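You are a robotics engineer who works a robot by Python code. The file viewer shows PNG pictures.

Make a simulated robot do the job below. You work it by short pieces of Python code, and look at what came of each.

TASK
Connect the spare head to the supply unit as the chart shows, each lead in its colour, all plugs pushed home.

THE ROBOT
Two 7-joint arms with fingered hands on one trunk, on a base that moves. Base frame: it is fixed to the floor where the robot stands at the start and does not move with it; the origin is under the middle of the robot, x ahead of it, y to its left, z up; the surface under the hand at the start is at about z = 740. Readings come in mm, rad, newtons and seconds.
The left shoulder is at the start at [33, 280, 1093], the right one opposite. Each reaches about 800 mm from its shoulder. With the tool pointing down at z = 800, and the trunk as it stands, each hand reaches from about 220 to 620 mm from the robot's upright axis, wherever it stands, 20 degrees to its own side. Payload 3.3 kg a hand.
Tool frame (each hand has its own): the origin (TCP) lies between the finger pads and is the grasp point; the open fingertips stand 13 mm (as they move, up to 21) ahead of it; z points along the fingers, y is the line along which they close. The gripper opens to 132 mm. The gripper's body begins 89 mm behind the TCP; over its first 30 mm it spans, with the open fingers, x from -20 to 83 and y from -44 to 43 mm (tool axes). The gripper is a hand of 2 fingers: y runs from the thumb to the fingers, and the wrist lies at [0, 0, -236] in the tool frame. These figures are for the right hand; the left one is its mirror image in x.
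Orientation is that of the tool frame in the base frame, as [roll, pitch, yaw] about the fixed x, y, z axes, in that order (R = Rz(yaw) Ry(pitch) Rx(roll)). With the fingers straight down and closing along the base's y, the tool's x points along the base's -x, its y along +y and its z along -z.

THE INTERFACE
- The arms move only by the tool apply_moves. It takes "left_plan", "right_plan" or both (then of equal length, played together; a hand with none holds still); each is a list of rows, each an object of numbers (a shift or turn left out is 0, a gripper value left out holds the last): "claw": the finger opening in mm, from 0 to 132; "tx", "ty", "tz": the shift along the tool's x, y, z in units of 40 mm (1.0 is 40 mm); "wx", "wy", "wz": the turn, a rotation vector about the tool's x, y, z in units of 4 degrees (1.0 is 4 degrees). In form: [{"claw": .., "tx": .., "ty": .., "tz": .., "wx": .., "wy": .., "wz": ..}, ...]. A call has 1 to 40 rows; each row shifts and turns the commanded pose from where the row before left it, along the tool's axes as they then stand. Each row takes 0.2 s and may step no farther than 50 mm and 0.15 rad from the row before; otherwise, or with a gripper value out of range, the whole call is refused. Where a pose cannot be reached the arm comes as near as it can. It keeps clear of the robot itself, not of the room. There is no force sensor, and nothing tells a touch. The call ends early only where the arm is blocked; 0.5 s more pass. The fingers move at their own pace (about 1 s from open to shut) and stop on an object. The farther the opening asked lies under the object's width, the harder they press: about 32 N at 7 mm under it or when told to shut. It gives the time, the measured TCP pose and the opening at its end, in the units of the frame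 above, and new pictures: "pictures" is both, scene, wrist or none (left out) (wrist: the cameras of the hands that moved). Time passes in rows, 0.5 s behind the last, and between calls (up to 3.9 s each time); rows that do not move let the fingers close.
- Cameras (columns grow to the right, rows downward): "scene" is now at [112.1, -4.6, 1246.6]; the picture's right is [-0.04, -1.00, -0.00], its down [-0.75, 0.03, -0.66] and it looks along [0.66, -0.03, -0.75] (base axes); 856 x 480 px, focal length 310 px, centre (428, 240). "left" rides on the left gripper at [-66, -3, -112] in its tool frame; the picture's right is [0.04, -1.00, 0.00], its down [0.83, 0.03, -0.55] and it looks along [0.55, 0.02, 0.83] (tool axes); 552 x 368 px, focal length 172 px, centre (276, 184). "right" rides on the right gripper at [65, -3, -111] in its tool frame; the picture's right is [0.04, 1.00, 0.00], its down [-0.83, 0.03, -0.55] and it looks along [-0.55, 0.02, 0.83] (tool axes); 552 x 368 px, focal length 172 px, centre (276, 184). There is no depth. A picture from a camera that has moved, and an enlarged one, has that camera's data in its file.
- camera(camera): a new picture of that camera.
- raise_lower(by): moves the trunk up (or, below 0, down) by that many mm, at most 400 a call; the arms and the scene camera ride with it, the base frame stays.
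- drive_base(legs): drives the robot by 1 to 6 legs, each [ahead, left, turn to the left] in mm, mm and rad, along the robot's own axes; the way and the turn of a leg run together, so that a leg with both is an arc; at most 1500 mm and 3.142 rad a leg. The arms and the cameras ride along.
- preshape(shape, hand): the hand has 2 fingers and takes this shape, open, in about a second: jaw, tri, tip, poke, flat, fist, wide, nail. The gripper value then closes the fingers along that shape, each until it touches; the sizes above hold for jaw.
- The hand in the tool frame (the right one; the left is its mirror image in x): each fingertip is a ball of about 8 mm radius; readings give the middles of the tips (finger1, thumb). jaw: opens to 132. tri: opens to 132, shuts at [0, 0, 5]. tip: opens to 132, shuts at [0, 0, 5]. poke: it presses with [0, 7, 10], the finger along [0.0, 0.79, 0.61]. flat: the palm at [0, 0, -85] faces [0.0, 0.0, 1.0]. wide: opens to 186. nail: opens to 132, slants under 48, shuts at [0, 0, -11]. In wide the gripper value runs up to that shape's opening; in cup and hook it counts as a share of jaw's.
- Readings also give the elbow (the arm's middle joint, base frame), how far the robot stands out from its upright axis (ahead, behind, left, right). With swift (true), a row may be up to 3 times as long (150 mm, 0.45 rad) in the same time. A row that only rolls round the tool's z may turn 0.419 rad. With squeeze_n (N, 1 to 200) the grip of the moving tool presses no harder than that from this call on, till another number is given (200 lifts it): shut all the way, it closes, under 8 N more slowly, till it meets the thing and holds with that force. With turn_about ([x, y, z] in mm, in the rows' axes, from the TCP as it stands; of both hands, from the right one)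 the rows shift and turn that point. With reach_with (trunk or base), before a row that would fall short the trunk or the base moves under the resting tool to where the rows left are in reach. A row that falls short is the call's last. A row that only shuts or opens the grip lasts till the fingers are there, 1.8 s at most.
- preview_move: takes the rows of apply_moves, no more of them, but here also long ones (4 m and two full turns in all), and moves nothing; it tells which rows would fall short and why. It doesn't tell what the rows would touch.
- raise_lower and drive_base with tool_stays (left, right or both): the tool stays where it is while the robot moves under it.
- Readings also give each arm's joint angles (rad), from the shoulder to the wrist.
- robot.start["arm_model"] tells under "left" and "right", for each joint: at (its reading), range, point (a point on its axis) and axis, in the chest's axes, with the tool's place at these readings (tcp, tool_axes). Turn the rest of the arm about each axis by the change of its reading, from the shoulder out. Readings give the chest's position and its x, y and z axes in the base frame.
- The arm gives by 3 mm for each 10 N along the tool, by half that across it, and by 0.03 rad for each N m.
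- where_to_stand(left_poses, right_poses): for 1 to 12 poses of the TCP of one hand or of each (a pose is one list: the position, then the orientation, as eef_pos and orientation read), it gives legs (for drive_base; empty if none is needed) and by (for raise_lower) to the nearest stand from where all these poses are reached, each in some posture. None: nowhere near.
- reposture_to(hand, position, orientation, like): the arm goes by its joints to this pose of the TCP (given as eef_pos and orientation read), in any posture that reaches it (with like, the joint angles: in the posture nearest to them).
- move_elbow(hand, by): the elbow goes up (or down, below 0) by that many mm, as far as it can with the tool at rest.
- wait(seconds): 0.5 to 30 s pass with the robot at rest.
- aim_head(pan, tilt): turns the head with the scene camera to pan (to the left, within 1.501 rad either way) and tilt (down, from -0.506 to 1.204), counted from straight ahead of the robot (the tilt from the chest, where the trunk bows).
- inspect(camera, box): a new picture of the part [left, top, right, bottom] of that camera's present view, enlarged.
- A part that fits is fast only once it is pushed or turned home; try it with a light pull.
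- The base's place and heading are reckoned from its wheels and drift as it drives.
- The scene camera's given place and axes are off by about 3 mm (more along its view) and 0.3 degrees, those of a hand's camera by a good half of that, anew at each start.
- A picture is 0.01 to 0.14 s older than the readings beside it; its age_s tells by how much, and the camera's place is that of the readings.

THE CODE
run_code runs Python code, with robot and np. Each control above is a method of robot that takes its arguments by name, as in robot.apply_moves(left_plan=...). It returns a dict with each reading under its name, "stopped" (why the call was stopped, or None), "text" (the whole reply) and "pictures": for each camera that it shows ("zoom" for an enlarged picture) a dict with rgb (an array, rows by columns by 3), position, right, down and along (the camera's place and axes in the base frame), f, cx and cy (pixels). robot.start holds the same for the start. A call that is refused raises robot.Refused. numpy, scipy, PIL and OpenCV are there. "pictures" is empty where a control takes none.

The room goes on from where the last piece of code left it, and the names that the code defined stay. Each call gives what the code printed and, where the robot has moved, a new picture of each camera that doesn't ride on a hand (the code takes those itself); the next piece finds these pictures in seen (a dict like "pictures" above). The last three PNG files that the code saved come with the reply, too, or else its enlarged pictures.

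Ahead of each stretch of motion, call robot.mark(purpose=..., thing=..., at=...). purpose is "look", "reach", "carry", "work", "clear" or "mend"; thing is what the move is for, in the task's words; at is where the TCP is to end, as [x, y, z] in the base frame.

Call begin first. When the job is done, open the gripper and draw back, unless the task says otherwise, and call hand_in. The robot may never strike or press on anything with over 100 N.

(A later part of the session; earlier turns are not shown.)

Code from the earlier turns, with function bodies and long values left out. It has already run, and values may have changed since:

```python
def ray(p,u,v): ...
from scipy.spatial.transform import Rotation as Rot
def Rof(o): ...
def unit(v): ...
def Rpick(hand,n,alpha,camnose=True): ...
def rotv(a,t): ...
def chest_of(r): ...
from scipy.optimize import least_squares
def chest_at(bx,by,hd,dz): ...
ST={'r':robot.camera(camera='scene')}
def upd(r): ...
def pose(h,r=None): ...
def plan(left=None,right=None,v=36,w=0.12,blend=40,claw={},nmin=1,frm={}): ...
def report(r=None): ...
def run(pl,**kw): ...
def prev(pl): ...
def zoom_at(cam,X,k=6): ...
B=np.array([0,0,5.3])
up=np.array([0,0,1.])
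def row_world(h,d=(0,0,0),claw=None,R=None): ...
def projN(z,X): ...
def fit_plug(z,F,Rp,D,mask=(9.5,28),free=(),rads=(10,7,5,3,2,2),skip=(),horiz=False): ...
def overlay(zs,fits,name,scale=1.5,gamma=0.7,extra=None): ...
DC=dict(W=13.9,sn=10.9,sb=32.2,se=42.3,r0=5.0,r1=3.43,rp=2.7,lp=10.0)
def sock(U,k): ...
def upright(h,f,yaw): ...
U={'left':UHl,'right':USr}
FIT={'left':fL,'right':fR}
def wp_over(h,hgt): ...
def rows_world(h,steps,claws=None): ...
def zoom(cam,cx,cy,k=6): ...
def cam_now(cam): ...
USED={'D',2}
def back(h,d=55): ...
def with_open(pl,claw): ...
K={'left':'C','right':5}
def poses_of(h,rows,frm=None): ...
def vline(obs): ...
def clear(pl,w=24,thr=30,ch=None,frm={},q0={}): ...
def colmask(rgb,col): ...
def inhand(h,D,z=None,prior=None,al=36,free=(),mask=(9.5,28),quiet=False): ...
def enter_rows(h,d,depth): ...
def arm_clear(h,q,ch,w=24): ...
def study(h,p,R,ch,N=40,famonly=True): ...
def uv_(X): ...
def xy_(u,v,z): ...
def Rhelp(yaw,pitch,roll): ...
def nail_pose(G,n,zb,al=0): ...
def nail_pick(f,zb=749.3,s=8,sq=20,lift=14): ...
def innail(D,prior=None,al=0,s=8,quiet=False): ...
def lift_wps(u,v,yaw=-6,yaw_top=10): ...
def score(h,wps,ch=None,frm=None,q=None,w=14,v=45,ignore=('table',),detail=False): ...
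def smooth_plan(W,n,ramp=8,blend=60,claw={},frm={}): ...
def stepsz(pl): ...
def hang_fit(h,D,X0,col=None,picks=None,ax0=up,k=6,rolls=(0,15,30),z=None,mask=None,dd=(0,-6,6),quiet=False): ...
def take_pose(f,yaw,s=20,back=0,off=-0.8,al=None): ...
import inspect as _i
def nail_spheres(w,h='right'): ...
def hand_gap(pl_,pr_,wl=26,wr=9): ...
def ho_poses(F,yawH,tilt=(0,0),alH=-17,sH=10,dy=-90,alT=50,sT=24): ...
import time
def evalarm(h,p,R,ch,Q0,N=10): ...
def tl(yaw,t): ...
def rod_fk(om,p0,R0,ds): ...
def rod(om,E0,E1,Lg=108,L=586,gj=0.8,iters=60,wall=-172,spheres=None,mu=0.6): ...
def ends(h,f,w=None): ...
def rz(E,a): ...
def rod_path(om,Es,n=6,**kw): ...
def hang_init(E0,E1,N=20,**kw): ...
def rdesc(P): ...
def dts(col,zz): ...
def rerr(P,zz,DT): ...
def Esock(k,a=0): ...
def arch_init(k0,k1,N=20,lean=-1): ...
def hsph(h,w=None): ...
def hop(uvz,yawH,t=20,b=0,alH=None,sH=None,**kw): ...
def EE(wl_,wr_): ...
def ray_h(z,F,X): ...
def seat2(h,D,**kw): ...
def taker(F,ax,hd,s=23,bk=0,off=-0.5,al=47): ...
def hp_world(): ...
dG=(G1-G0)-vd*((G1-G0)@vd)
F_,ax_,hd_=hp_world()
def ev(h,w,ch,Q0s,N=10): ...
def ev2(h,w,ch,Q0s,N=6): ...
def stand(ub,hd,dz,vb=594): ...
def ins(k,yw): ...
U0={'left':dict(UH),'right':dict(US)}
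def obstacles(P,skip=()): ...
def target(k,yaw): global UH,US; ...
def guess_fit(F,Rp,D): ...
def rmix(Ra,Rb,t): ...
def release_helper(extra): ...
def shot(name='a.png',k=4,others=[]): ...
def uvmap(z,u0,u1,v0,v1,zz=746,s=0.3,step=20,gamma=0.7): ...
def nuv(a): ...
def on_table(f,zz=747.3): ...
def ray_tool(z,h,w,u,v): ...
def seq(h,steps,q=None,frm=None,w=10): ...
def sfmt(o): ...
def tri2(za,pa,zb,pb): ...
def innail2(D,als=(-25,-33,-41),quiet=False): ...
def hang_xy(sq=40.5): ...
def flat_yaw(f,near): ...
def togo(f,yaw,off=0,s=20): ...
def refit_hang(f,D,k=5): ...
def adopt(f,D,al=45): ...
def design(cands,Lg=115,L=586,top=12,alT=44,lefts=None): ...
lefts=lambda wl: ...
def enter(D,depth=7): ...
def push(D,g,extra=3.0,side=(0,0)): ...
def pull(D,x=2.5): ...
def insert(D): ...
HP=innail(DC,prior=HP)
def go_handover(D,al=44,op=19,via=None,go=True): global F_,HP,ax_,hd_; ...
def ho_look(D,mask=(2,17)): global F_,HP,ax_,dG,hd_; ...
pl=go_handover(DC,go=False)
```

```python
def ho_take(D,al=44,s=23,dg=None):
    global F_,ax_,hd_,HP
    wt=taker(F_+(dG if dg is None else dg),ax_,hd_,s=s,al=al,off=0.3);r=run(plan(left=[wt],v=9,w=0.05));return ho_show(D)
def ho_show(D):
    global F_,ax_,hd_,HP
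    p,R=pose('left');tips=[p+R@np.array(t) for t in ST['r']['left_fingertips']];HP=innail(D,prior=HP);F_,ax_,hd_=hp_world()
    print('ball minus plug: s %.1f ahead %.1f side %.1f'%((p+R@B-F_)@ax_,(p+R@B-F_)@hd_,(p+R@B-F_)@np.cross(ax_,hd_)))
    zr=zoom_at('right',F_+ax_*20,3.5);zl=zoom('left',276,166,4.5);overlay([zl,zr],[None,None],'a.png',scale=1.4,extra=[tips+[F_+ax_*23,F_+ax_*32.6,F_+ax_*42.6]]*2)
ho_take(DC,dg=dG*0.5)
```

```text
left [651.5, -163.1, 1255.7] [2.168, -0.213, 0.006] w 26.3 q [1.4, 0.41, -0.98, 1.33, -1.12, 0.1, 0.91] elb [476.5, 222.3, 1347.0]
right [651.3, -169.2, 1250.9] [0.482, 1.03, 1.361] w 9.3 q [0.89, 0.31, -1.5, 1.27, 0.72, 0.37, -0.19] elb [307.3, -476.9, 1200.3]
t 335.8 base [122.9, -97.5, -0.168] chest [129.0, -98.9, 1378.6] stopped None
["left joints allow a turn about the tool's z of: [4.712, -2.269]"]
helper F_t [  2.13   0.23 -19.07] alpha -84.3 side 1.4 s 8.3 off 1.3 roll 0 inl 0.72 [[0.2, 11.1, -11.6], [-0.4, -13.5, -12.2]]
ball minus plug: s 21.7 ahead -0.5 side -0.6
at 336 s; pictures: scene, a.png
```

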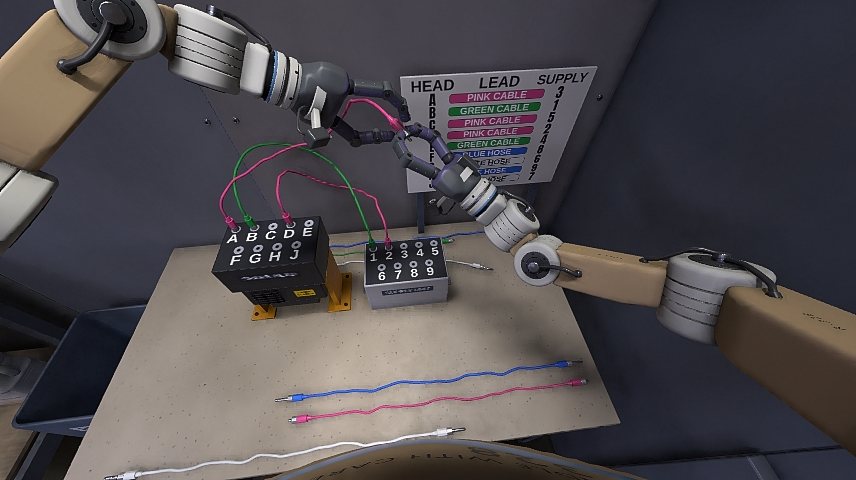

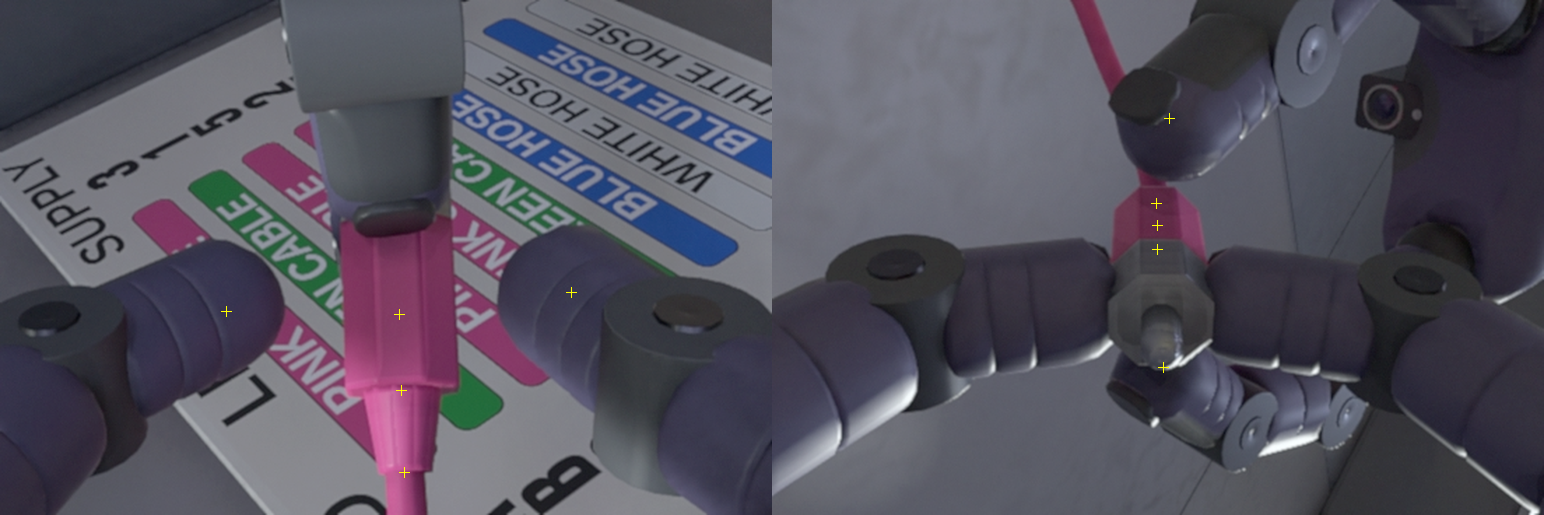

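```python
r=run({'left_plan':[{'claw':0},{},{}]});print(ST['r']['left_fingertips'])
HP=innail(DC,prior=HP);F_,ax_,hd_=hp_world();pr0,Rr0=pose('right')
target(3,-10);FIT['left']=guess_fit(F_,Rr0@HP['Rt'],DC);print(FIT['left']['tipt'],FIT['left']['al'])
def release_helper(extra,d=50):
    p,R=pose('right');v=unit(-(R@HP['axt'])-0.3*R[:,2]);return [(p+v*d,R)]+extra
RIDE=200;wl=wp_over('left',40+RIDE);pl0,Rl0=pose('left')
Re=Rpick('right',nuv(-3),0);best=[]
for m in ((640,-280,1180),(620,-300,1120),(600,-260,1100),(650,-330,1150)):
    for t in (0.35,0.55):
        w=release_helper([(np.array(m,float),rmix(Rr0,Re,t)),(np.array([600,-385,1060.]),Re)]);s=score('right',w);best.append((min(s[1],50)+100*min(s[0],0.3),s[:3],m,t,w))
best.sort(key=lambda b:-b[0]);print([b[1:4] for b in best[:3]])
prr=plan(right=best[0][4],v=38,w=0.14,blend=60);pll=plan(left=[wl],v=30,w=0.1)
rows_r=[{'claw':30}]+prr['right_plan'];rows_l=[{}]*6+pll['left_plan'];n=max(len(rows_r),len(rows_l))
pl={'left_plan':rows_l+[{}]*(n-len(rows_l)),'right_plan':rows_r+[{}]*(n-len(rows_r))};r=prev(pl);q=clear(pl,thr=70)
PL=poses_of('left',pl['left_plan']);PR=poses_of('right',pl['right_plan']);print([round(hand_gap(a,b,10,30)[0]) for a,b in zip(PL,PR)])
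w2=(wl[0]-up*RIDE,wl[1]);bx,by,hd=ST['r']['robot x, y, heading'];ch2=chest_at(bx-3,by,np.degrees(hd),285-RIDE)
print(score('left',[wp_over('left',-10)],ch=ch2,frm=w2,q=q['left'],w=10))
overlay([zoom('left',276,166,4.5),HP['z']],[None,None],'a.png',scale=1.2)
```

```text
left [651.6, -163.3, 1255.2] [2.168, -0.213, 0.006] w 11.7 q [1.4, 0.41, -0.98, 1.33, -1.12, 0.1, 0.91] elb [476.5, 222.3, 1347.0]
right [651.3, -169.0, 1251.3] [0.479, 1.027, 1.361] w 9.0 q [0.89, 0.31, -1.5, 1.27, 0.72, 0.37, -0.19] elb [307.3, -476.9, 1200.3]
t 337.4 base [122.9, -97.5, -0.168] chest [129.1, -98.9, 1378.6] stopped None
["left joints allow a turn about the tool's z of: [4.712, -2.269]"]
[[0.4, 12.0, 4.2], [0.1, -11.0, 2.9]]
helper F_t [  4.06   0.15 -21.6 ] alpha -82.2 side 0.3 s 11.1 off 2.6 roll -1 inl 0.58 [[0.2, 11.1, -11.6], [-0.4, -13.5, -12.2]]
[-23.4   -2.18  29.24] 45.319399041131554
[((np.float64(0.08679024887166831), np.float64(10.080648523139075), 'rwall'), (600, -260, 1100), 0.55), ((np.float64(0.07883577487055593), np.float64(7.916726161409429), 'rwall'), (600, -260, 1100), 0.35), ((np.float64(0.06907611902192334), np.float64(8.815777079301938), 'rwall'), (640, -280, 1180), 0.55)]
{'left_plan': 20, 'right_plan': 20} every row is in reach
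left fingertips at the last pose, as now bent (base frame): [[707.0, -183.0, 1144.0], [710.0, -160.0, 1144.0]]
right fingertips at the last pose, as now bent (base frame): [[588.0, -384.0, 1071.0], [613.0, -386.0, 1072.0]]
left margin 0.26 {} end q [1.54, -0.07, -1.51, 1.11, -1.2, -0.75, 1.01] elb [ 469.   80. 1371.]
right margin 0.09 {'rwall': (9.9, 8, 23)} end q [1.8, 0.01, -2.48, 0.9, -0.92, 0.71, -0.65] elb [ 387. -410. 1423.]
[11, 20, 42, 64, 76, 89, 102, 111, 117, 122, 124, 128, 134, 140, 145, 151, 151, 151, 147, 145]
(np.float64(0.3528396603938415), 1000000000.0, None, array([ 1.5 , -0.05, -1.56,  1.15, -1.09, -0.81,  0.99]))
at 337 s; pictures: scene, a.png
```

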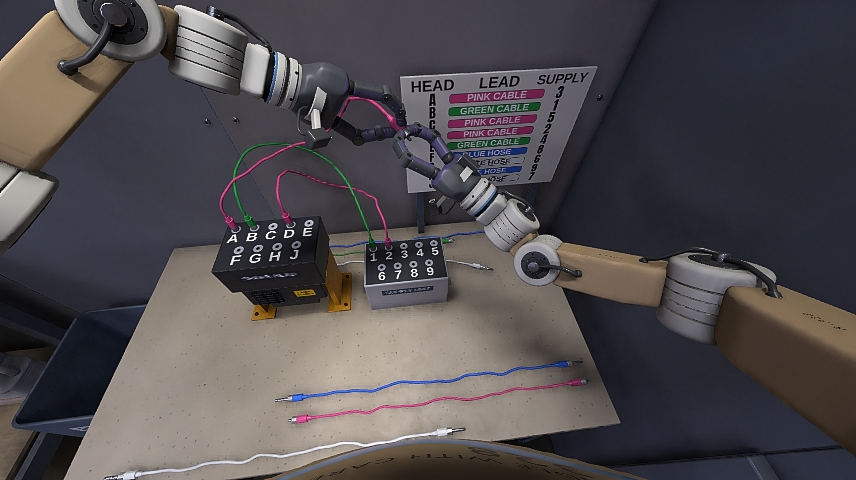

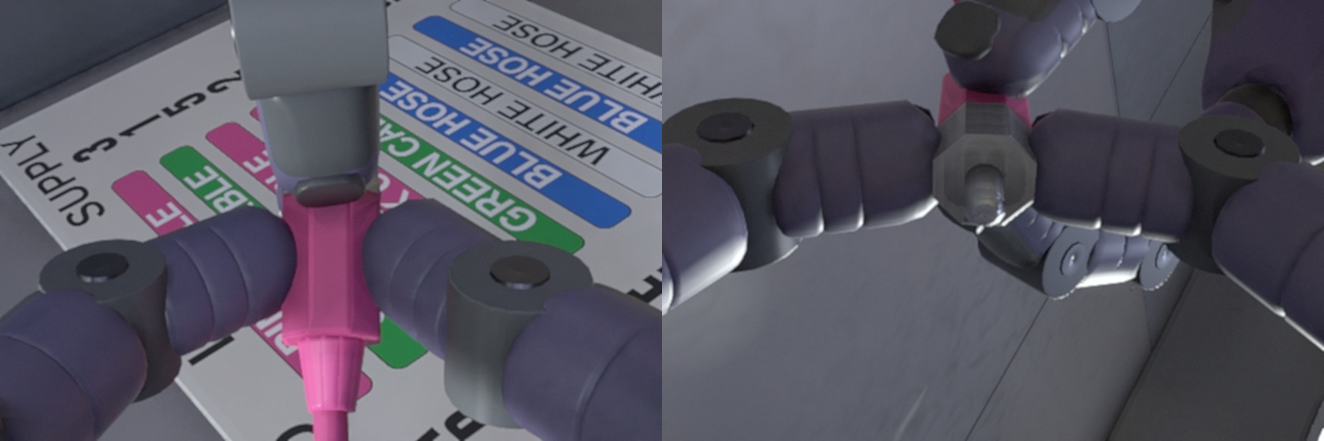

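```python
def search_right(end,N=70,pre=None,box=((600,740),(-330,-180),(1020,1220)),left=None,seed=0):
    p0,R0=pose('right');rg=np.random.default_rng(seed);out=[];pre=release_helper([]) if pre is None else pre
    def mk(x): return pre+[(np.array(x[:3]),rotv(up,np.radians(x[4]))@rmix(R0,end[1],x[3])),end]
    def cost(x):
        w=mk(x);s=score('right',w);P=np.array([p0]+[a[0] for a in w]);L=np.linalg.norm(np.diff(P,axis=0),axis=1).sum()
        g=min(hand_gap(left or pose('left'),a,10,30)[0] for a in w[1:])
        return min(s[1],45)+120*min(s[0],0.25)-0.03*L-abs(x[4])*0.05+min(g-40,0),s[:3],x,w
    lo=np.array([b[0] for b in box]+[0.25,-30]);hi=np.array([b[1] for b in box]+[0.7,20])
    for i in range(N):
        x=lo+(hi-lo)*rg.random(5) if i<N//2 else np.clip(out[0][2]+(hi-lo)*0.12*rg.normal(size=5),lo,hi);out.append(cost(x));out.sort(key=lambda o:-o[0])
    print(out[0][1],out[0][2].round(2));return out[0][3]
t0=time.time();wR=search_right((np.array([590,-370,1060.]),Re));print(time.time()-t0)
prr=plan(right=wR,v=38,w=0.14,blend=60)
rows_r=[{'claw':30}]+prr['right_plan'];rows_l=[{}]*7+pll['left_plan'];n=max(len(rows_r),len(rows_l))
pl={'left_plan':rows_l+[{}]*(n-len(rows_l)),'right_plan':rows_r+[{}]*(n-len(rows_r))};r=prev(pl);q=clear(pl,thr=70)
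PL=poses_of('left',pl['left_plan']);PR=poses_of('right',pl['right_plan']);print([round(hand_gap(a,b,10,30)[0]) for a,b in zip(PL,PR)])
```

```text
(np.float64(0.26364036744838737), np.float64(47.09631678538784), 'rwall') [ 675.08 -191.94 1126.03    0.46  -28.08]
5.850613117218018
{'left_plan': 21, 'right_plan': 21} every row is in reach
left fingertips at the last pose, as now bent (base frame): [[707.0, -183.0, 1144.0], [710.0, -160.0, 1144.0]]
right fingertips at the last pose, as now bent (base frame): [[577.0, -369.0, 1070.0], [602.0, -371.0, 1071.0]]
left margin 0.26 {} end q [1.54, -0.07, -1.51, 1.11, -1.2, -0.75, 1.01] elb [ 469.   80. 1371.]
right margin 0.26 {'rwall': (47.0, 6, 23)} end q [1.78, 0.03, -2.31, 0.93, -1.07, 0.58, -0.71] elb [ 387. -414. 1419.]
[11, 20, 38, 48, 50, 55, 62, 65, 68, 71, 79, 91, 102, 113, 121, 123, 126, 130, 131, 131, 131]
at 337 s; pictures: scene
```

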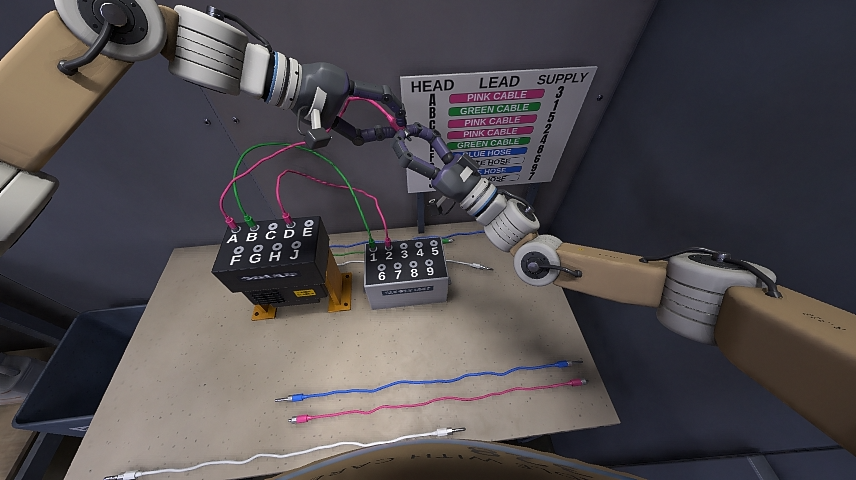

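```python
robot.mark(purpose='carry',thing='pink lead plug to supply socket 3',at=wp_over('left',0)[0].tolist())
r=run(pl)
FIT['left']=inhand('left',DC,prior=FIT['left'],al=44);overlay([FIT['left']['z'],cam_now('left')],[FIT['left'],None],'a.png',scale=1.2)
```

```text
left [706.5, -169.6, 1146.9] [3.09, -0.777, -0.132] w 11.7 q [1.52, -0.06, -1.48, 1.13, -1.22, -0.78, 1.02] elb [465.3, 82.4, 1369.0]
right [589.6, -369.7, 1057.8] [-3.137, -0.009, -1.628] w 29.6 q [1.76, 0.05, -2.25, 0.94, -1.11, 0.53, -0.72] elb [380.6, -418.8, 1420.4]
t 343.4 base [122.9, -97.5, -0.168] chest [129.2, -100.0, 1381.5] stopped None
["left joints allow a turn about the tool's z of: [3.142, -4.363]", "right joints allow a turn about the tool's z of: [4.014, -2.443]"]
left tip_t [-20.93   0.14  27.49] alpha 43.2 side -1.5 s 20.7 off 1.8 roll -2 inl 0.69 rms 0.32
at 346 s; pictures: scene, a.png
```

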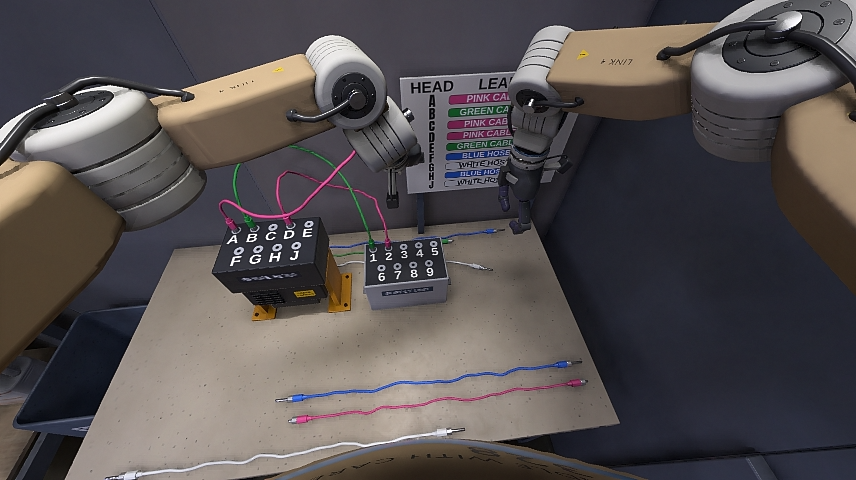

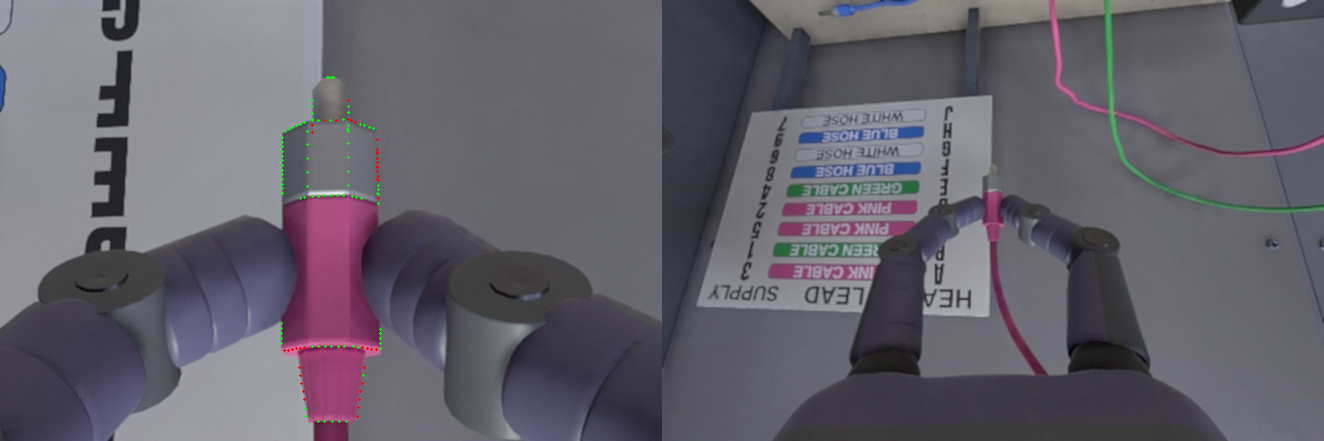

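```python
zs=zoom('scene',290,190,3.5);zr=zoom_at('right',xy_(-130,30,1080),1.6);overlay([zs],[None],'a.png',scale=1.3);overlay([zr,cam_now('right')],[None,None],'b.png',scale=1.3)
```

```text
at 346 s; pictures: a.png, b.png
```

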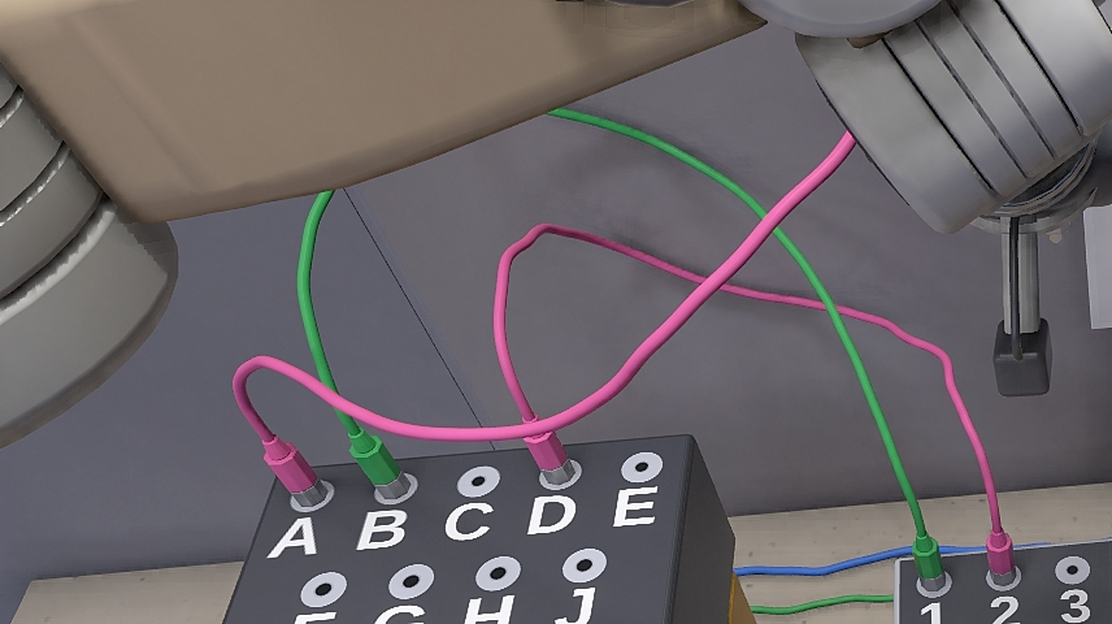

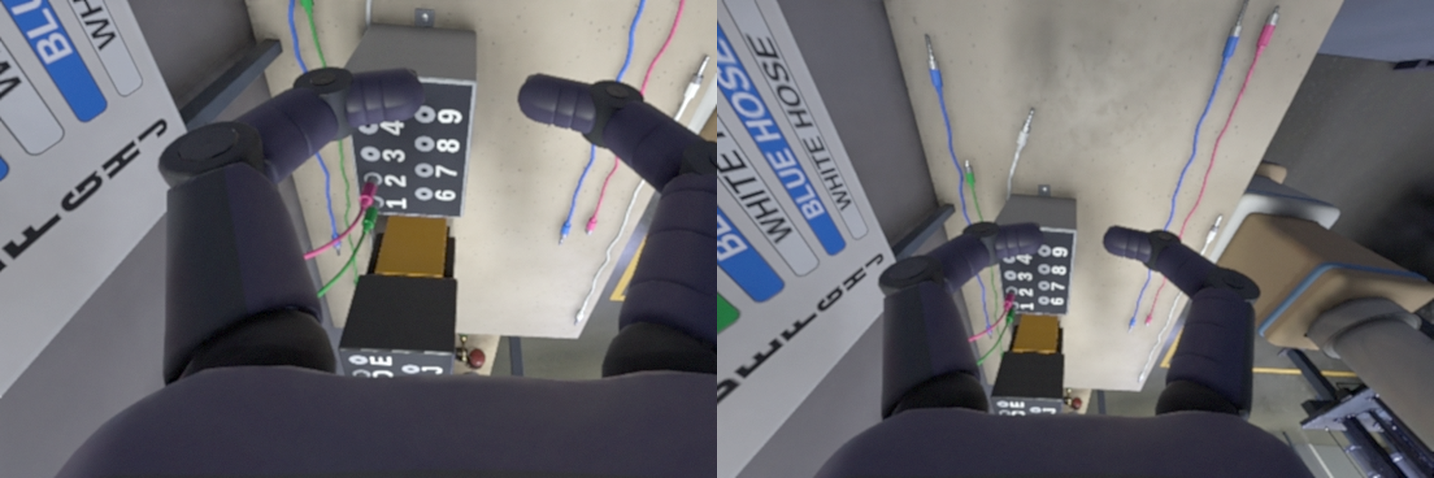

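```python
zz=[zs,cam_now('left'),cam_now('scene')];DTg=dts('green',zz);rs=[]
for Lg in (118,126,134):
    for tw in (-45,0,45):
        om,a0=arch_init('B',1);om,P,lam=rod(om,Esock('B'),Esock(1,a0+tw),Lg=Lg,iters=300,mu=0.3);rs.append((rerr(P,[zs,zz[1]],DTg[:2]),Lg,tw,P))
rs.sort(key=lambda r:r[0]);print([(round(r[0],1),r[1],r[2]) for r in rs[:3]],rdesc(rs[0][3]));Pg=rs[0][3]
DT=dts('pink',zz);rs=[];EA=Esock('A');El=ends('left',FIT['left'])
def state_init(E0,E1,lean):
    d=unit((E1[0]-E0[0])*[1,1,0]);N=20;om=np.tile(np.cross(up,d)*np.pi/(N+1),(N+1,1));om[0]+=np.array([0,-0.4*lean,0])
    Rend=Rot.from_rotvec(np.cross(up,d)*np.pi).as_matrix()@np.diag([-1,1,-1.]);D_=E1[1].T@Rend;return om,np.degrees(np.arctan2(D_[1,0],D_[0,0]))
for Lg in (105,115,125):
    for tw in (-120,-60,0,60,120):
        om,a0=state_init(EA,El,1);om,P,lam=rod(om,EA,rz(El,a0+tw),Lg=Lg,iters=300,mu=0.3);rs.append((rerr(P,zz,DT),Lg,tw,P,om,a0+tw))
rs.sort(key=lambda r:r[0])
for r_ in rs[:4]:print(round(r_[0],1),r_[1:3],rdesc(r_[3]))
overlay([zs,zz[1]],[None,None],'a.png',extra=[list(rs[0][3])+list(Pg)]*2,scale=1.2)
```

```text
[(np.float64(13.7), 134, -45), (np.float64(15.0), 126, 45), (np.float64(20.4), 118, 0)] (-252,0,1033) (-247,13,1089) (-226,47,1131) (-189,86,1152) (-139,117,1151) (-86,127,1131) (-39,114,1098) (-9,83,1059) (2,45,1017) (2,13,968) (0,0,911)
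12.7 (125, 120) (-293,0,1033) (-280,13,1087) (-246,44,1123) (-204,79,1144) (-156,107,1162) (-104,123,1185) (-52,119,1211) (-4,97,1234) (38,58,1241) (71,16,1217) (83,-1,1164)
13.3 (115, -60) (-293,0,1033) (-284,21,1085) (-257,66,1110) (-216,107,1116) (-163,132,1121) (-107,137,1137) (-58,124,1165) (-16,96,1196) (22,60,1218) (62,18,1212) (83,-1,1164)
14.7 (115, 0) (-293,0,1033) (-280,20,1085) (-249,62,1109) (-206,102,1114) (-154,129,1119) (-99,138,1136) (-49,129,1165) (-7,104,1197) (29,65,1219) (65,20,1213) (83,-1,1164)
17.2 (125, 60) (-293,0,1033) (-283,12,1088) (-256,43,1130) (-217,76,1158) (-169,102,1181) (-117,113,1204) (-64,107,1227) (-13,84,1245) (33,49,1245) (69,13,1218) (83,-1,1164)
at 346 s; pictures: a.png
```

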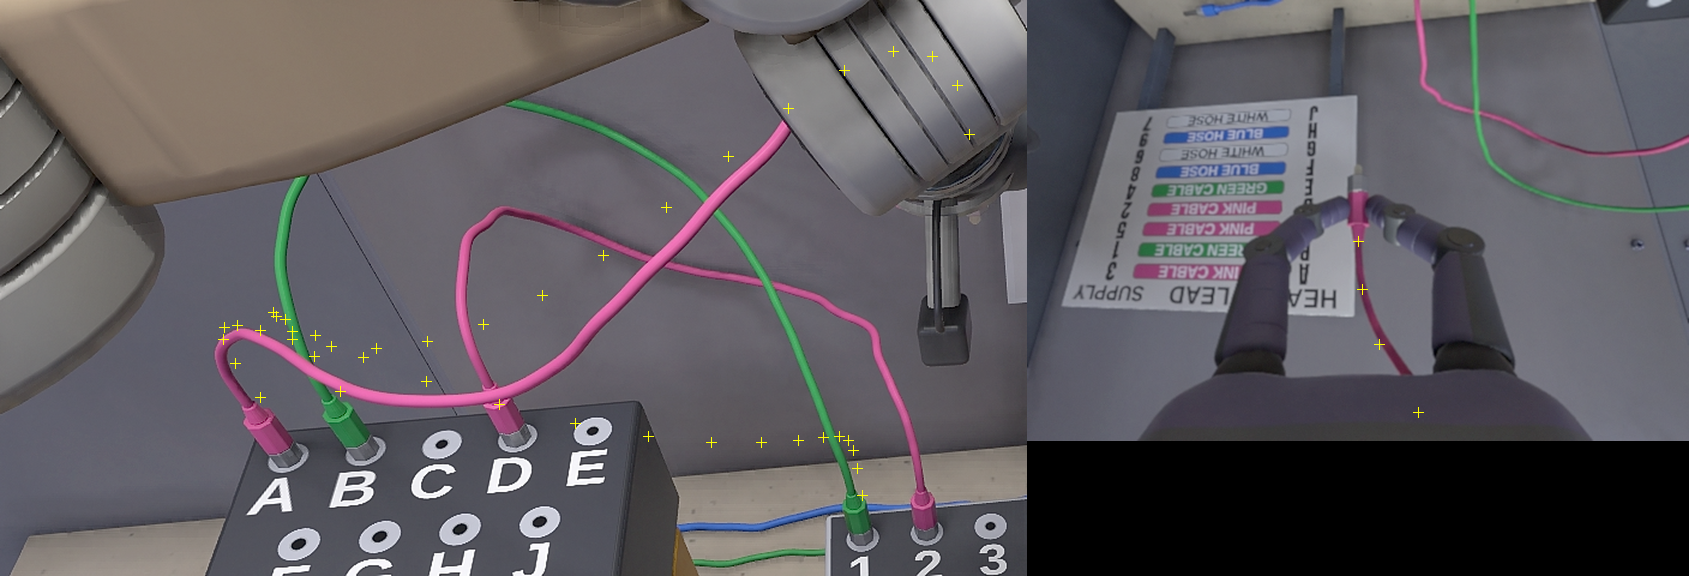

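```python
best_f=[r_ for r_ in rs if r_[1]==105 and r_[2]==0][0];omF=best_f[4];aF=best_f[5];print([(round(r_[0],1),r_[1],r_[2]) for r_ in rs])
rg_=[]
for tw in (-60,-30,0,30,60):
    om,a0=arch_init('B',1);om=rod(om,rz((Esock('B')[0],rotv([0,1.,0],0.5)),0),(Esock(1)[0],rotv([0,1.,0],0.5)@Esock(1,a0+tw)[1]),Lg=110,iters=100,mu=0.3)[0]
    for Lg in (118,126,134,142):
        om,P,lam=rod(om,Esock('B'),Esock(1,a0+tw),Lg=Lg,iters=200,mu=0.3);rg_.append((rerr(P,[zs,zz[1]],DTg[:2]),Lg,tw,P))
rg_.sort(key=lambda r:r[0]);print([(round(r[0],1),r[1],r[2]) for r in rg_[:4]],rdesc(rg_[0][3]));Pg=rg_[0][3]
def tube(P,r=16): 
    Q=np.vstack([P,(P[1:]+P[:-1])/2]);return [(c,r) for c in Q[Q[:,2]>1040]]
def lpose(uvz,yaw,roll=0,pit=0,f=None):
    """left hand: plug tip at uvz; plug upright at this yaw, then rolled to the hand's left and pitched ahead (deg)"""
    f=f or FIT['left'];R=upright('left',f,yaw);a=np.radians(yaw);hd=np.array([np.cos(a),np.sin(a),0]);R=rotv(hd,-np.radians(roll))@rotv(np.cross(up,hd),np.radians(pit))@R
    return xy_(*uvz)-R@f['tipt'],R
def sim(om,E0,a1,wps,Lg=110,sph=None,L=586,gj=0.8):
    out=[];w0=pose('left')
    for w in wps:
        om,P,lam=rod_path(om,[(E0,rz(ends('left',FIT['left'],w0),a1)),(E0,rz(ends('left',FIT['left'],w),a1))],n=4,Lg=Lg,mu=0.3,spheres=sph,L=L,gj=gj);w0=w;out.append(np.array([uv_(x) for x in P[[6,10,14]]]).round().astype(int))
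    return out,om
ch=chest_of(ST['r']);t0=time.time()
for uvz in ((110,20,1200),(130,0,1150),(100,30,1280)):
    for yw,ro,pi in ((-40,50,15),(-55,55,15),(-40,30,25),(-60,70,10),(-75,55,0)):
        w=lpose(uvz,yw,ro,pi);s=score('left',[w],ch=ch)
        o,om=sim(omF,EA,aF,[w],sph=None);print(uvz,yw,ro,pi,'%.2f %d %s'%s[:3],o[0].tolist())
print(time.time()-t0)
```

```text
[(np.float64(12.7), 125, 120), (np.float64(13.3), 115, -60), (np.float64(14.7), 115, 0), (np.float64(17.2), 125, 60), (np.float64(17.4), 115, 60), (np.float64(18.1), 115, 120), (np.float64(22.6), 105, 120), (np.float64(23.9), 105, -120), (np.float64(24.4), 105, -60), (np.float64(25.1), 125, 0), (np.float64(25.3), 105, 60), (np.float64(25.6), 105, 0), (np.float64(31.7), 115, -120), (np.float64(32.5), 125, -60), (np.float64(32.6), 125, -120)]
[(np.float64(11.0), 142, -30), (np.float64(13.2), 142, 0), (np.float64(13.2), 126, 60), (np.float64(13.7), 134, -60)] (-252,0,1033) (-246,2,1091) (-220,11,1142) (-175,21,1178) (-119,30,1190) (-63,34,1175) (-19,31,1137) (4,23,1084) (10,12,1027) (4,3,969) (0,0,911)
(110, 20, 1200) -40 50 15 0.30 125 chart [[-186, -97, 1074], [-78, -135, 1075], [2, -122, 1155]]
(110, 20, 1200) -55 55 15 -1.01 73 wall [[-179, -90, 1073], [-72, -132, 1071], [15, -129, 1146]]
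(110, 20, 1200) -40 30 25 -0.06 119 chart [[-176, -84, 1092], [-69, -123, 1106], [18, -121, 1182]]
(110, 20, 1200) -60 70 10 -1.13 53 wall [[-181, -91, 1061], [-74, -132, 1047], [15, -129, 1118]]
(110, 20, 1200) -75 55 0 -1.06 53 wall [[-176, -87, 1074], [-70, -129, 1073], [17, -129, 1148]]
(130, 0, 1150) -40 50 15 -0.29 101 chart [[-187, -98, 1061], [-82, -141, 1043], [10, -136, 1109]]
(130, 0, 1150) -55 55 15 -1.32 53 wall [[-180, -91, 1061], [-76, -137, 1041], [21, -143, 1102]]
(130, 0, 1150) -40 30 25 -0.88 96 chart [[-176, -87, 1078], [-70, -131, 1075], [26, -136, 1139]]
(130, 0, 1150) -60 70 10 -1.29 33 wall [[-183, -94, 1053], [-82, -142, 1024], [18, -146, 1077]]
(130, 0, 1150) -75 55 0 -1.58 33 wall [[-177, -88, 1062], [-73, -135, 1044], [24, -143, 1104]]
(100, 30, 1280) -40 50 15 0.27 136 chart [[-180, -83, 1104], [-76, -117, 1138], [-8, -106, 1230]]
(100, 30, 1280) -55 55 15 -0.55 83 wall [[-175, -77, 1103], [-70, -114, 1132], [5, -113, 1220]]
(100, 30, 1280) -40 30 25 0.09 135 chart [[-176, -65, 1123], [-74, -99, 1168], [3, -100, 1255]]
(100, 30, 1280) -60 70 10 -0.60 63 wall [[-174, -81, 1089], [-67, -118, 1106], [9, -115, 1193]]
(100, 30, 1280) -75 55 0 -0.86 63 wall [[-173, -73, 1104], [-68, -112, 1135], [7, -113, 1222]]
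3.091958999633789
at 346 s; pictures: none, as the robot has not moved
```

```python
def tri_curve(za,zb,col,n=14,vr=(-178,200)):
    m=colmask(za['rgb'],col);D_=dts(col,[zb])[0];ys,xs=np.where(m);o=np.argsort(xs);out=[]
    for i in o[np.linspace(0,len(o)-1,n).astype(int)]:
        c,a=ray(za,xs[i]+.5,ys[i]+.5);T=np.arange(200,1100,1.5);P=c+T[:,None]*a;Q=np.array([uv_(x) for x in P[[0,-1]]]);V=np.linspace(Q[0,1],Q[1,1],len(T));uv=projN(zb,P)
        ok=(V>vr[0])&(V<vr[1])&(P[:,2]>860)&(uv[:,0]>0)&(uv[:,0]<D_.shape[1]-1)&(uv[:,1]>0)&(uv[:,1]<D_.shape[0]-1)&((P-zb['position'])@zb['along']>30)
        if not ok.any():continue
        e=D_[uv[ok,1].astype(int),uv[ok,0].astype(int)]
        if e.min()<1:out.append(uv_(P[ok][e<1].mean(0)).round().astype(int).tolist())
    return out
print(tri_curve(zs,zz[1],'green',n=30))
```

```text
[[-173, -161, 1090], [-154, -165, 1081], [-135, -165, 1071], [-118, -164, 1062], [-94, -136, 1066], [-73, -104, 1069], [-60, -94, 1057], [-51, -85, 1052], [-51, -100, 1010], [-41, -83, 1011], [-36, -70, 996], [-29, -54, 991], [-26, -45, 968], [-14, -18, 962]]
at 346 s; pictures: none, as the robot has not moved
```

```python
om,a0=arch_init('B',1);om=rod(om,(Esock('B')[0],rotv([0,1.,0],0.5)),(Esock(1)[0],rotv([0,1.,0],0.5)@Esock(1,a0)[1]),Lg=110,iters=100,mu=0.3)[0];Pg=rod(om,Esock('B'),Esock(1,a0),Lg=121,iters=200,mu=0.3)[1];print(rdesc(Pg))
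w1=lpose((105,22,1175),-40,48,15);w2=(w1[0]-up*200,w1[1]);w3=wp_over('left',14)
for Lg,tw in ((105,0),(112,-60),(112,60),(118,0)):
    om=rod(omF,EA,rz(El,aF+tw),Lg=Lg,iters=100)[0]
    o,om=sim(om,EA,aF+tw,[w1,w2,w3],Lg=Lg,sph=tube(Pg));print(Lg,tw,[x.tolist() for x in o])
o,q=seq('left',[('arm',[w1]),('ride',-200),('arm',[w3])]);print(sfmt(o),q.round(2))
pl=plan(left=[w1],v=30,w=0.12);r=prev(pl);print([round(hand_gap(a,pose('right'),10,30)[0]) for a in poses_of('left',pl['left_plan'])])
```

```text
(-252,0,1033) (-247,-23,1085) (-231,-74,1107) (-203,-124,1102) (-162,-161,1081) (-111,-173,1055) (-60,-158,1034) (-20,-118,1018) (0,-67,999) (2,-20,965) (0,0,911)
105 0 [[[-178, -82, 1043], [-67, -102, 1025], [12, -106, 1107]], [[-212, -94, 998], [-134, -109, 916], [-24, -109, 937]], [[-211, -109, 1021], [-125, -135, 951], [-16, -105, 961]]]
112 -60 [[[-187, -99, 1068], [-81, -141, 1064], [3, -128, 1140]], [[-203, -101, 1023], [-125, -142, 949], [-15, -132, 964]], [[-199, -106, 1049], [-107, -145, 992], [3, -114, 992]]]
112 60 [[[-204, -112, 1076], [-96, -147, 1071], [-9, -123, 1141]], [[-224, -119, 1032], [-140, -151, 962], [-30, -125, 971]], [[-219, -118, 1049], [-126, -143, 987], [-19, -100, 987]]]
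118 0 [[[-222, -113, 1116], [-118, -161, 1122], [-18, -135, 1173]], [[-225, -118, 1112], [-129, -172, 1081], [-25, -141, 1047]], [[-199, -89, 1114], [-96, -128, 1076], [8, -93, 1044]]]
0.28 129 chart | 9.00 51 plugD | -6.32 5 plug2 [ 2.   -0.22 -0.64  0.03 -1.45 -0.1  -0.81]
{'left_plan': 11} every row is in reach
left fingertips at the last pose, as now bent (base frame): [[701.0, -182.0, 1204.0], [710.0, -170.0, 1187.0]]
[133, 139, 142, 147, 153, 158, 163, 165, 167, 167, 167]
at 346 s; pictures: scene
```

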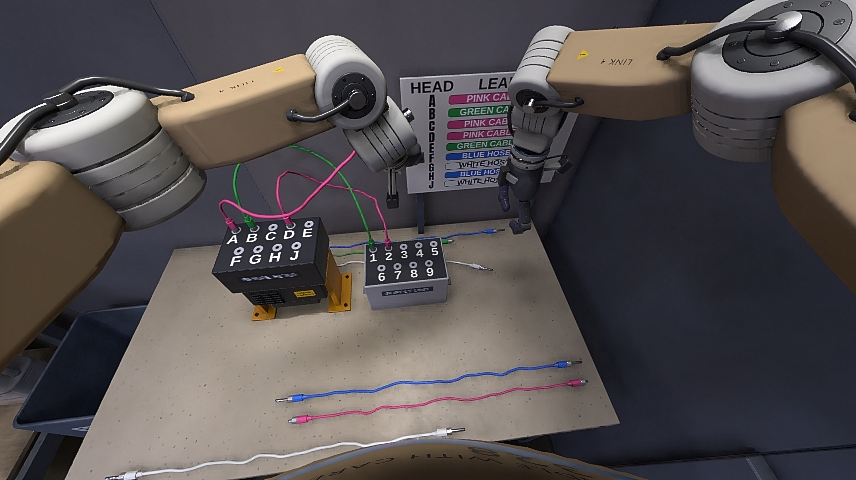

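```python
pl['left_plan']+=[{}]*3;r=run(pl);FIT['left']=inhand('left',DC,prior=FIT['left'],al=44)
overlay([zoom('scene',300,185,3),cam_now('left')],[None,None],'a.png',scale=1.1)
```

```text
left [708.7, -171.2, 1195.9] [2.199, -0.349, -0.262] w 11.7 q [1.6, 0.03, -1.71, 0.35, -0.85, 0.95, 0.44] elb [475.5, 106.1, 1381.4]
right [589.6, -369.5, 1058.5] [-3.138, -0.009, -1.628] w 29.6 q [1.77, 0.05, -2.25, 0.95, -1.11, 0.53, -0.72] elb [380.6, -418.8, 1420.4]
t 349.0 base [122.9, -97.5, -0.168] chest [129.3, -101.0, 1378.9] stopped None
["left joints allow a turn about the tool's z of: [4.712, -2.443]"]
left tip_t [-20.58   0.04  28.52] alpha 45.0 side -1.4 s 21.3 off 1.9 roll -2 inl 0.85 rms 0.40
at 349 s; pictures: scene, a.png
```

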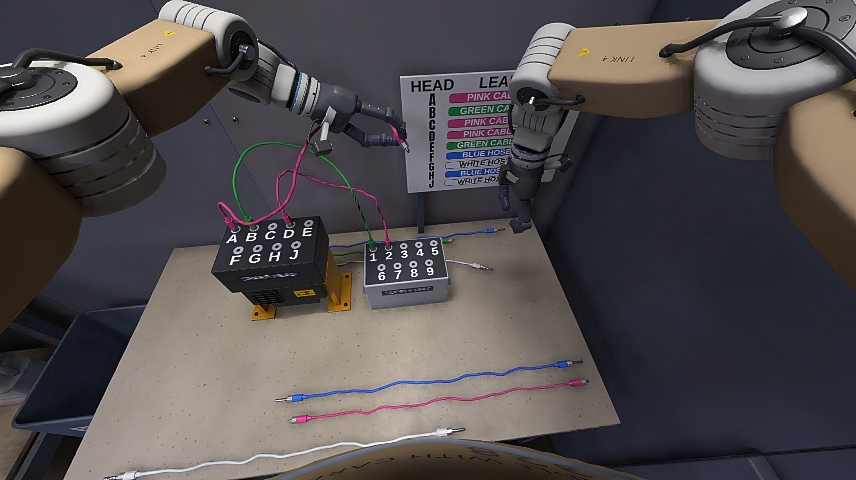

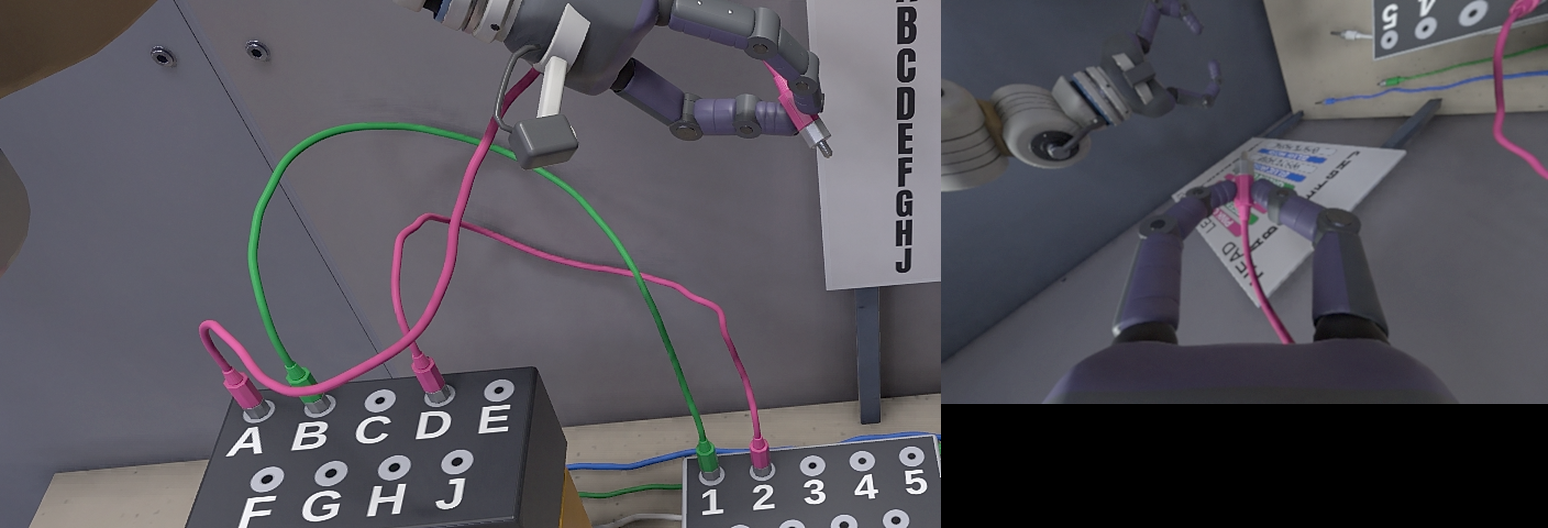

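```python
src=_i.getsource(rod).replace("spheres=None,mu=0.6)","spheres=None,mu=0.6,rest=0)").replace("g=k*om.ravel()+","g=k*(om-rest).ravel()+");exec(src)
from scipy.spatial import cKDTree
zs2=zoom('scene',300,185,3);zl2=cam_now('left');wUp=(np.array([706.5,-169.6,1146.9]),Rof([3.09,-0.777,-0.132]));wTi=pose('left')
obs1=np.array([(268,435),(240,395),(245,365),(265,358),(300,380),(350,410),(420,432),(490,435),(560,420),(620,378),(650,342),(720,275),(790,200),(850,138)])/1.3
obs2=np.array([(232,370),(205,335),(210,322),(235,352),(265,380),(305,390),(360,370),(415,340),(447,272),(458,210),(490,135),(535,75)])/1.1
obsl1=(np.array([(992,240),(1000,295),(1020,340),(1043,372)])-[662,0])/1.2;obsl2=(np.array([(1245,210),(1252,270),(1268,315),(1288,342)])-[941,0])/1.1
def cerr(P,z,ob):
    t=np.linspace(0,len(P)-1,300);Q=np.array([np.interp(t,np.arange(len(P)),P[:,k]) for k in range(3)]).T;dep=(Q-z['position'])@z['along'];Q=Q[dep>20];dep=dep[dep>20];d,i=cKDTree(projN(z,Q)).query(ob);return d*dep[i]/z['f']
def restv(kx,ky,k2x=0,k2y=0):
    r=np.zeros((21,3));r[1:4,0]=np.radians(kx)/3;r[1:4,1]=np.radians(ky)/3;r[5:16,0]=np.radians(k2x)/11;r[5:16,1]=np.radians(k2y)/11;return r
CA={'a':omF,'b':omF}
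def model(x,it=60):
    Lg,tw=x[0],x[1];rs_=restv(*x[2:6])
    oa,Pa,_=rod(CA['a'],EA,rz(ends('left',FIT['left'],wUp),aF+tw),Lg=Lg,rest=rs_,iters=it,mu=0.15);ob,Pb,_=rod(CA['b'],EA,rz(ends('left',FIT['left'],wTi),aF+tw),Lg=Lg,rest=rs_,iters=it,mu=0.15);return oa,Pa,ob,Pb
def resid(x):
    oa,Pa,ob,Pb=model(x);return np.r_[cerr(Pa,zs,obs1),cerr(Pa,zz[1],obsl1),cerr(Pb,zs2,obs2),cerr(Pb,zl2,obsl2),(x[0]-113)/3,x[1]/40,x[2:]/8]
t0=time.time();sols=[]
for x0 in ([113,90,0,-20,0,0],[113,0,0,-30,0,-20],[113,150,0,-10,0,0]):
    CA={'a':omF,'b':omF};oa,Pa,ob,Pb=model(np.array(x0,float),150);CA={'a':oa,'b':ob}
    s=least_squares(resid,np.array(x0,float),diff_step=None,x_scale=[5,30,10,10,15,15],max_nfev=10,jac=lambda x:np.array([(resid(x+e)-resid(x))/e.sum() for e in np.diag([1,6,2,2,3,3.])]).T)
    oa,Pa,ob,Pb=model(s.x,150);sols.append((s.cost,s.x,oa,Pa,ob,Pb));print(s.x.round(),'rms %.1f'%np.sqrt(np.mean(s.fun[:-6]**2)),rdesc(Pb))
sols.sort(key=lambda s:s[0]);print(time.time()-t0);overlay([zs,zs2],[None,None],'a.png',extra=[sols[0][3],sols[0][5]],scale=1.1)
```

```text
[ 162. -100.  211.   14.   -7.   60.] rms 8.1 (-293,0,1033) (-274,-26,1065) (-252,-2,1032) (-218,43,1040) (-175,63,1073) (-135,54,1115) (-102,29,1157) (-68,0,1194) (-23,-23,1224) (32,-31,1232) (79,-11,1207)
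[ 131.   39.  -21.  -25. -105.   81.] rms 8.6 (-293,0,1033) (-280,16,1086) (-257,62,1113) (-224,108,1126) (-177,131,1150) (-126,121,1177) (-85,87,1200) (-52,42,1219) (-19,-3,1233) (32,-28,1234) (79,-11,1207)
[115. 100.  -1.  -7.  -2.   2.] rms 18.6 (-293,0,1033) (-284,20,1085) (-260,65,1112) (-220,107,1125) (-169,126,1144) (-120,115,1173) (-84,81,1203) (-54,37,1229) (-17,-4,1244) (34,-28,1238) (79,-11,1207)
20.90714454650879
at 349 s; pictures: a.png
```

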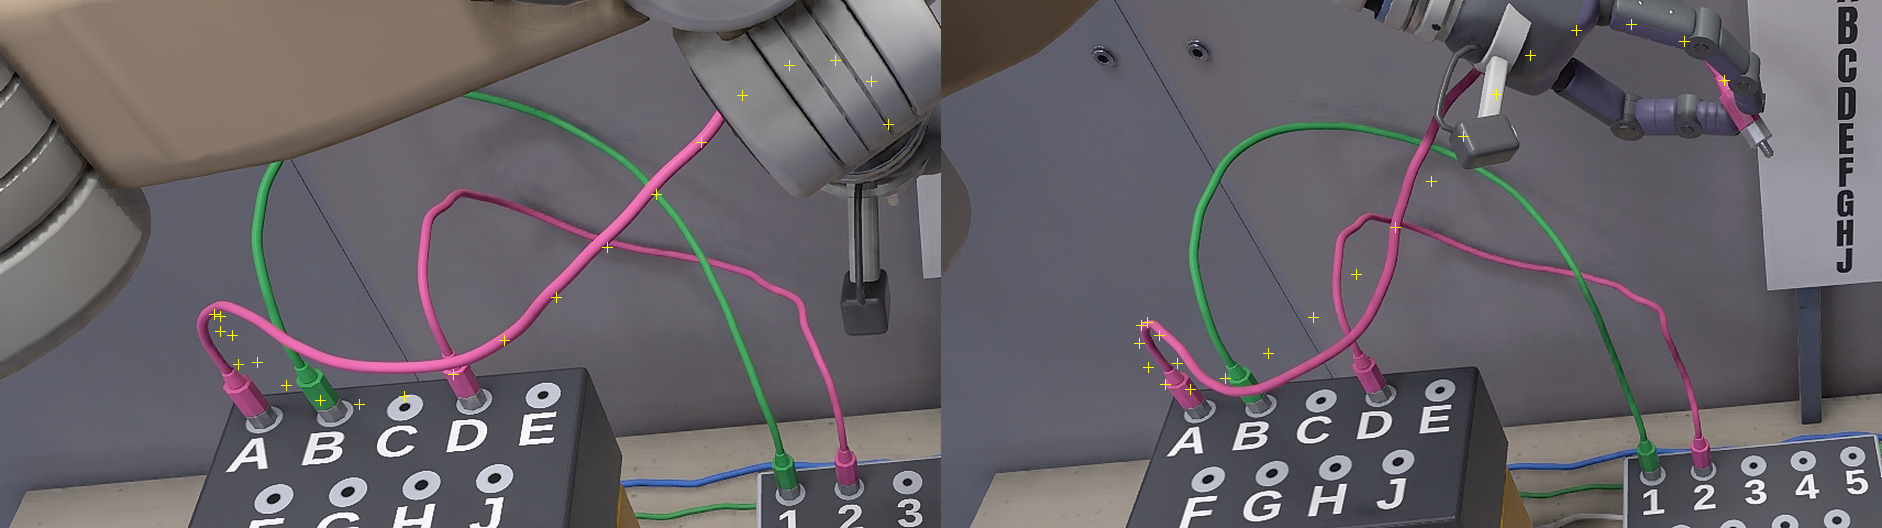

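```python
w3=wp_over('left',13);w2=(pose('left')[0]-up*200,pose('left')[1]);best=[]
for uvz in ((85,45,940),(70,40,950),(85,30,945),(60,30,960)):
    for t in (0.4,0.6):
        Rm=rmix(w2[1],w3[1],t);wm=(xy_(*uvz)-Rm@FIT['left']['tipt'],Rm);o,q=seq('left',[('ride',-200),('arm',[wm,(w3[0]+up*22,w3[1]),w3])]);best.append((o[1][0],o[1],uvz,t,wm))
best.sort(key=lambda b:-b[0]);print([b[1:4] for b in best[:3]])
if best[0][0]>0.05:
    r=upd(robot.raise_lower(by=-200));report(r)
    pl=plan(left=[best[0][4],(w3[0]+up*22,w3[1]),w3],v=24,w=0.11,blend=30);r=prev(pl);clear(pl,w=12,thr=40)
```

```text
[((np.float64(0.13462018387117003), np.float64(5.595250482290069), 'plug2'), (85, 30, 945), 0.4), ((np.float64(0.11944984630320188), np.float64(5.595250482290069), 'plug2'), (85, 45, 940), 0.4), ((np.float64(0.10108071021453657), np.float64(5.595250482290069), 'plug2'), (70, 40, 950), 0.4)]
left [708.2, -171.9, 997.5] [2.2, -0.35, -0.259] w 11.7 q [1.62, 0.16, -1.64, 0.61, -0.79, 0.81, 0.53] elb [484.6, 144.0, 1185.2]
right [590.4, -368.6, 860.2] [-3.138, -0.009, -1.628] w 29.6 q [1.76, 0.08, -2.1, 0.94, -1.23, 0.42, -0.79] elb [387.9, -427.4, 1211.7]
t 352.5 base [122.9, -97.5, -0.168] chest [133.9, -101.6, 1180.7] stopped None
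{'left_plan': 12} every row is in reach
left fingertips at the last pose, as now bent (base frame): [[703.0, -181.0, 914.0], [707.0, -158.0, 914.0]]
left margin 0.32 {'supply': (33.8, 11, 0), 'plug1': (39.1, 11, 1), 'plug2': (4.9, 11, 2)} end q [1.58, -0.07, -1.68, 1.16, -1.12, -0.7, 1.11] elb [ 474.   77. 1170.]
at 353 s; pictures: scene
```

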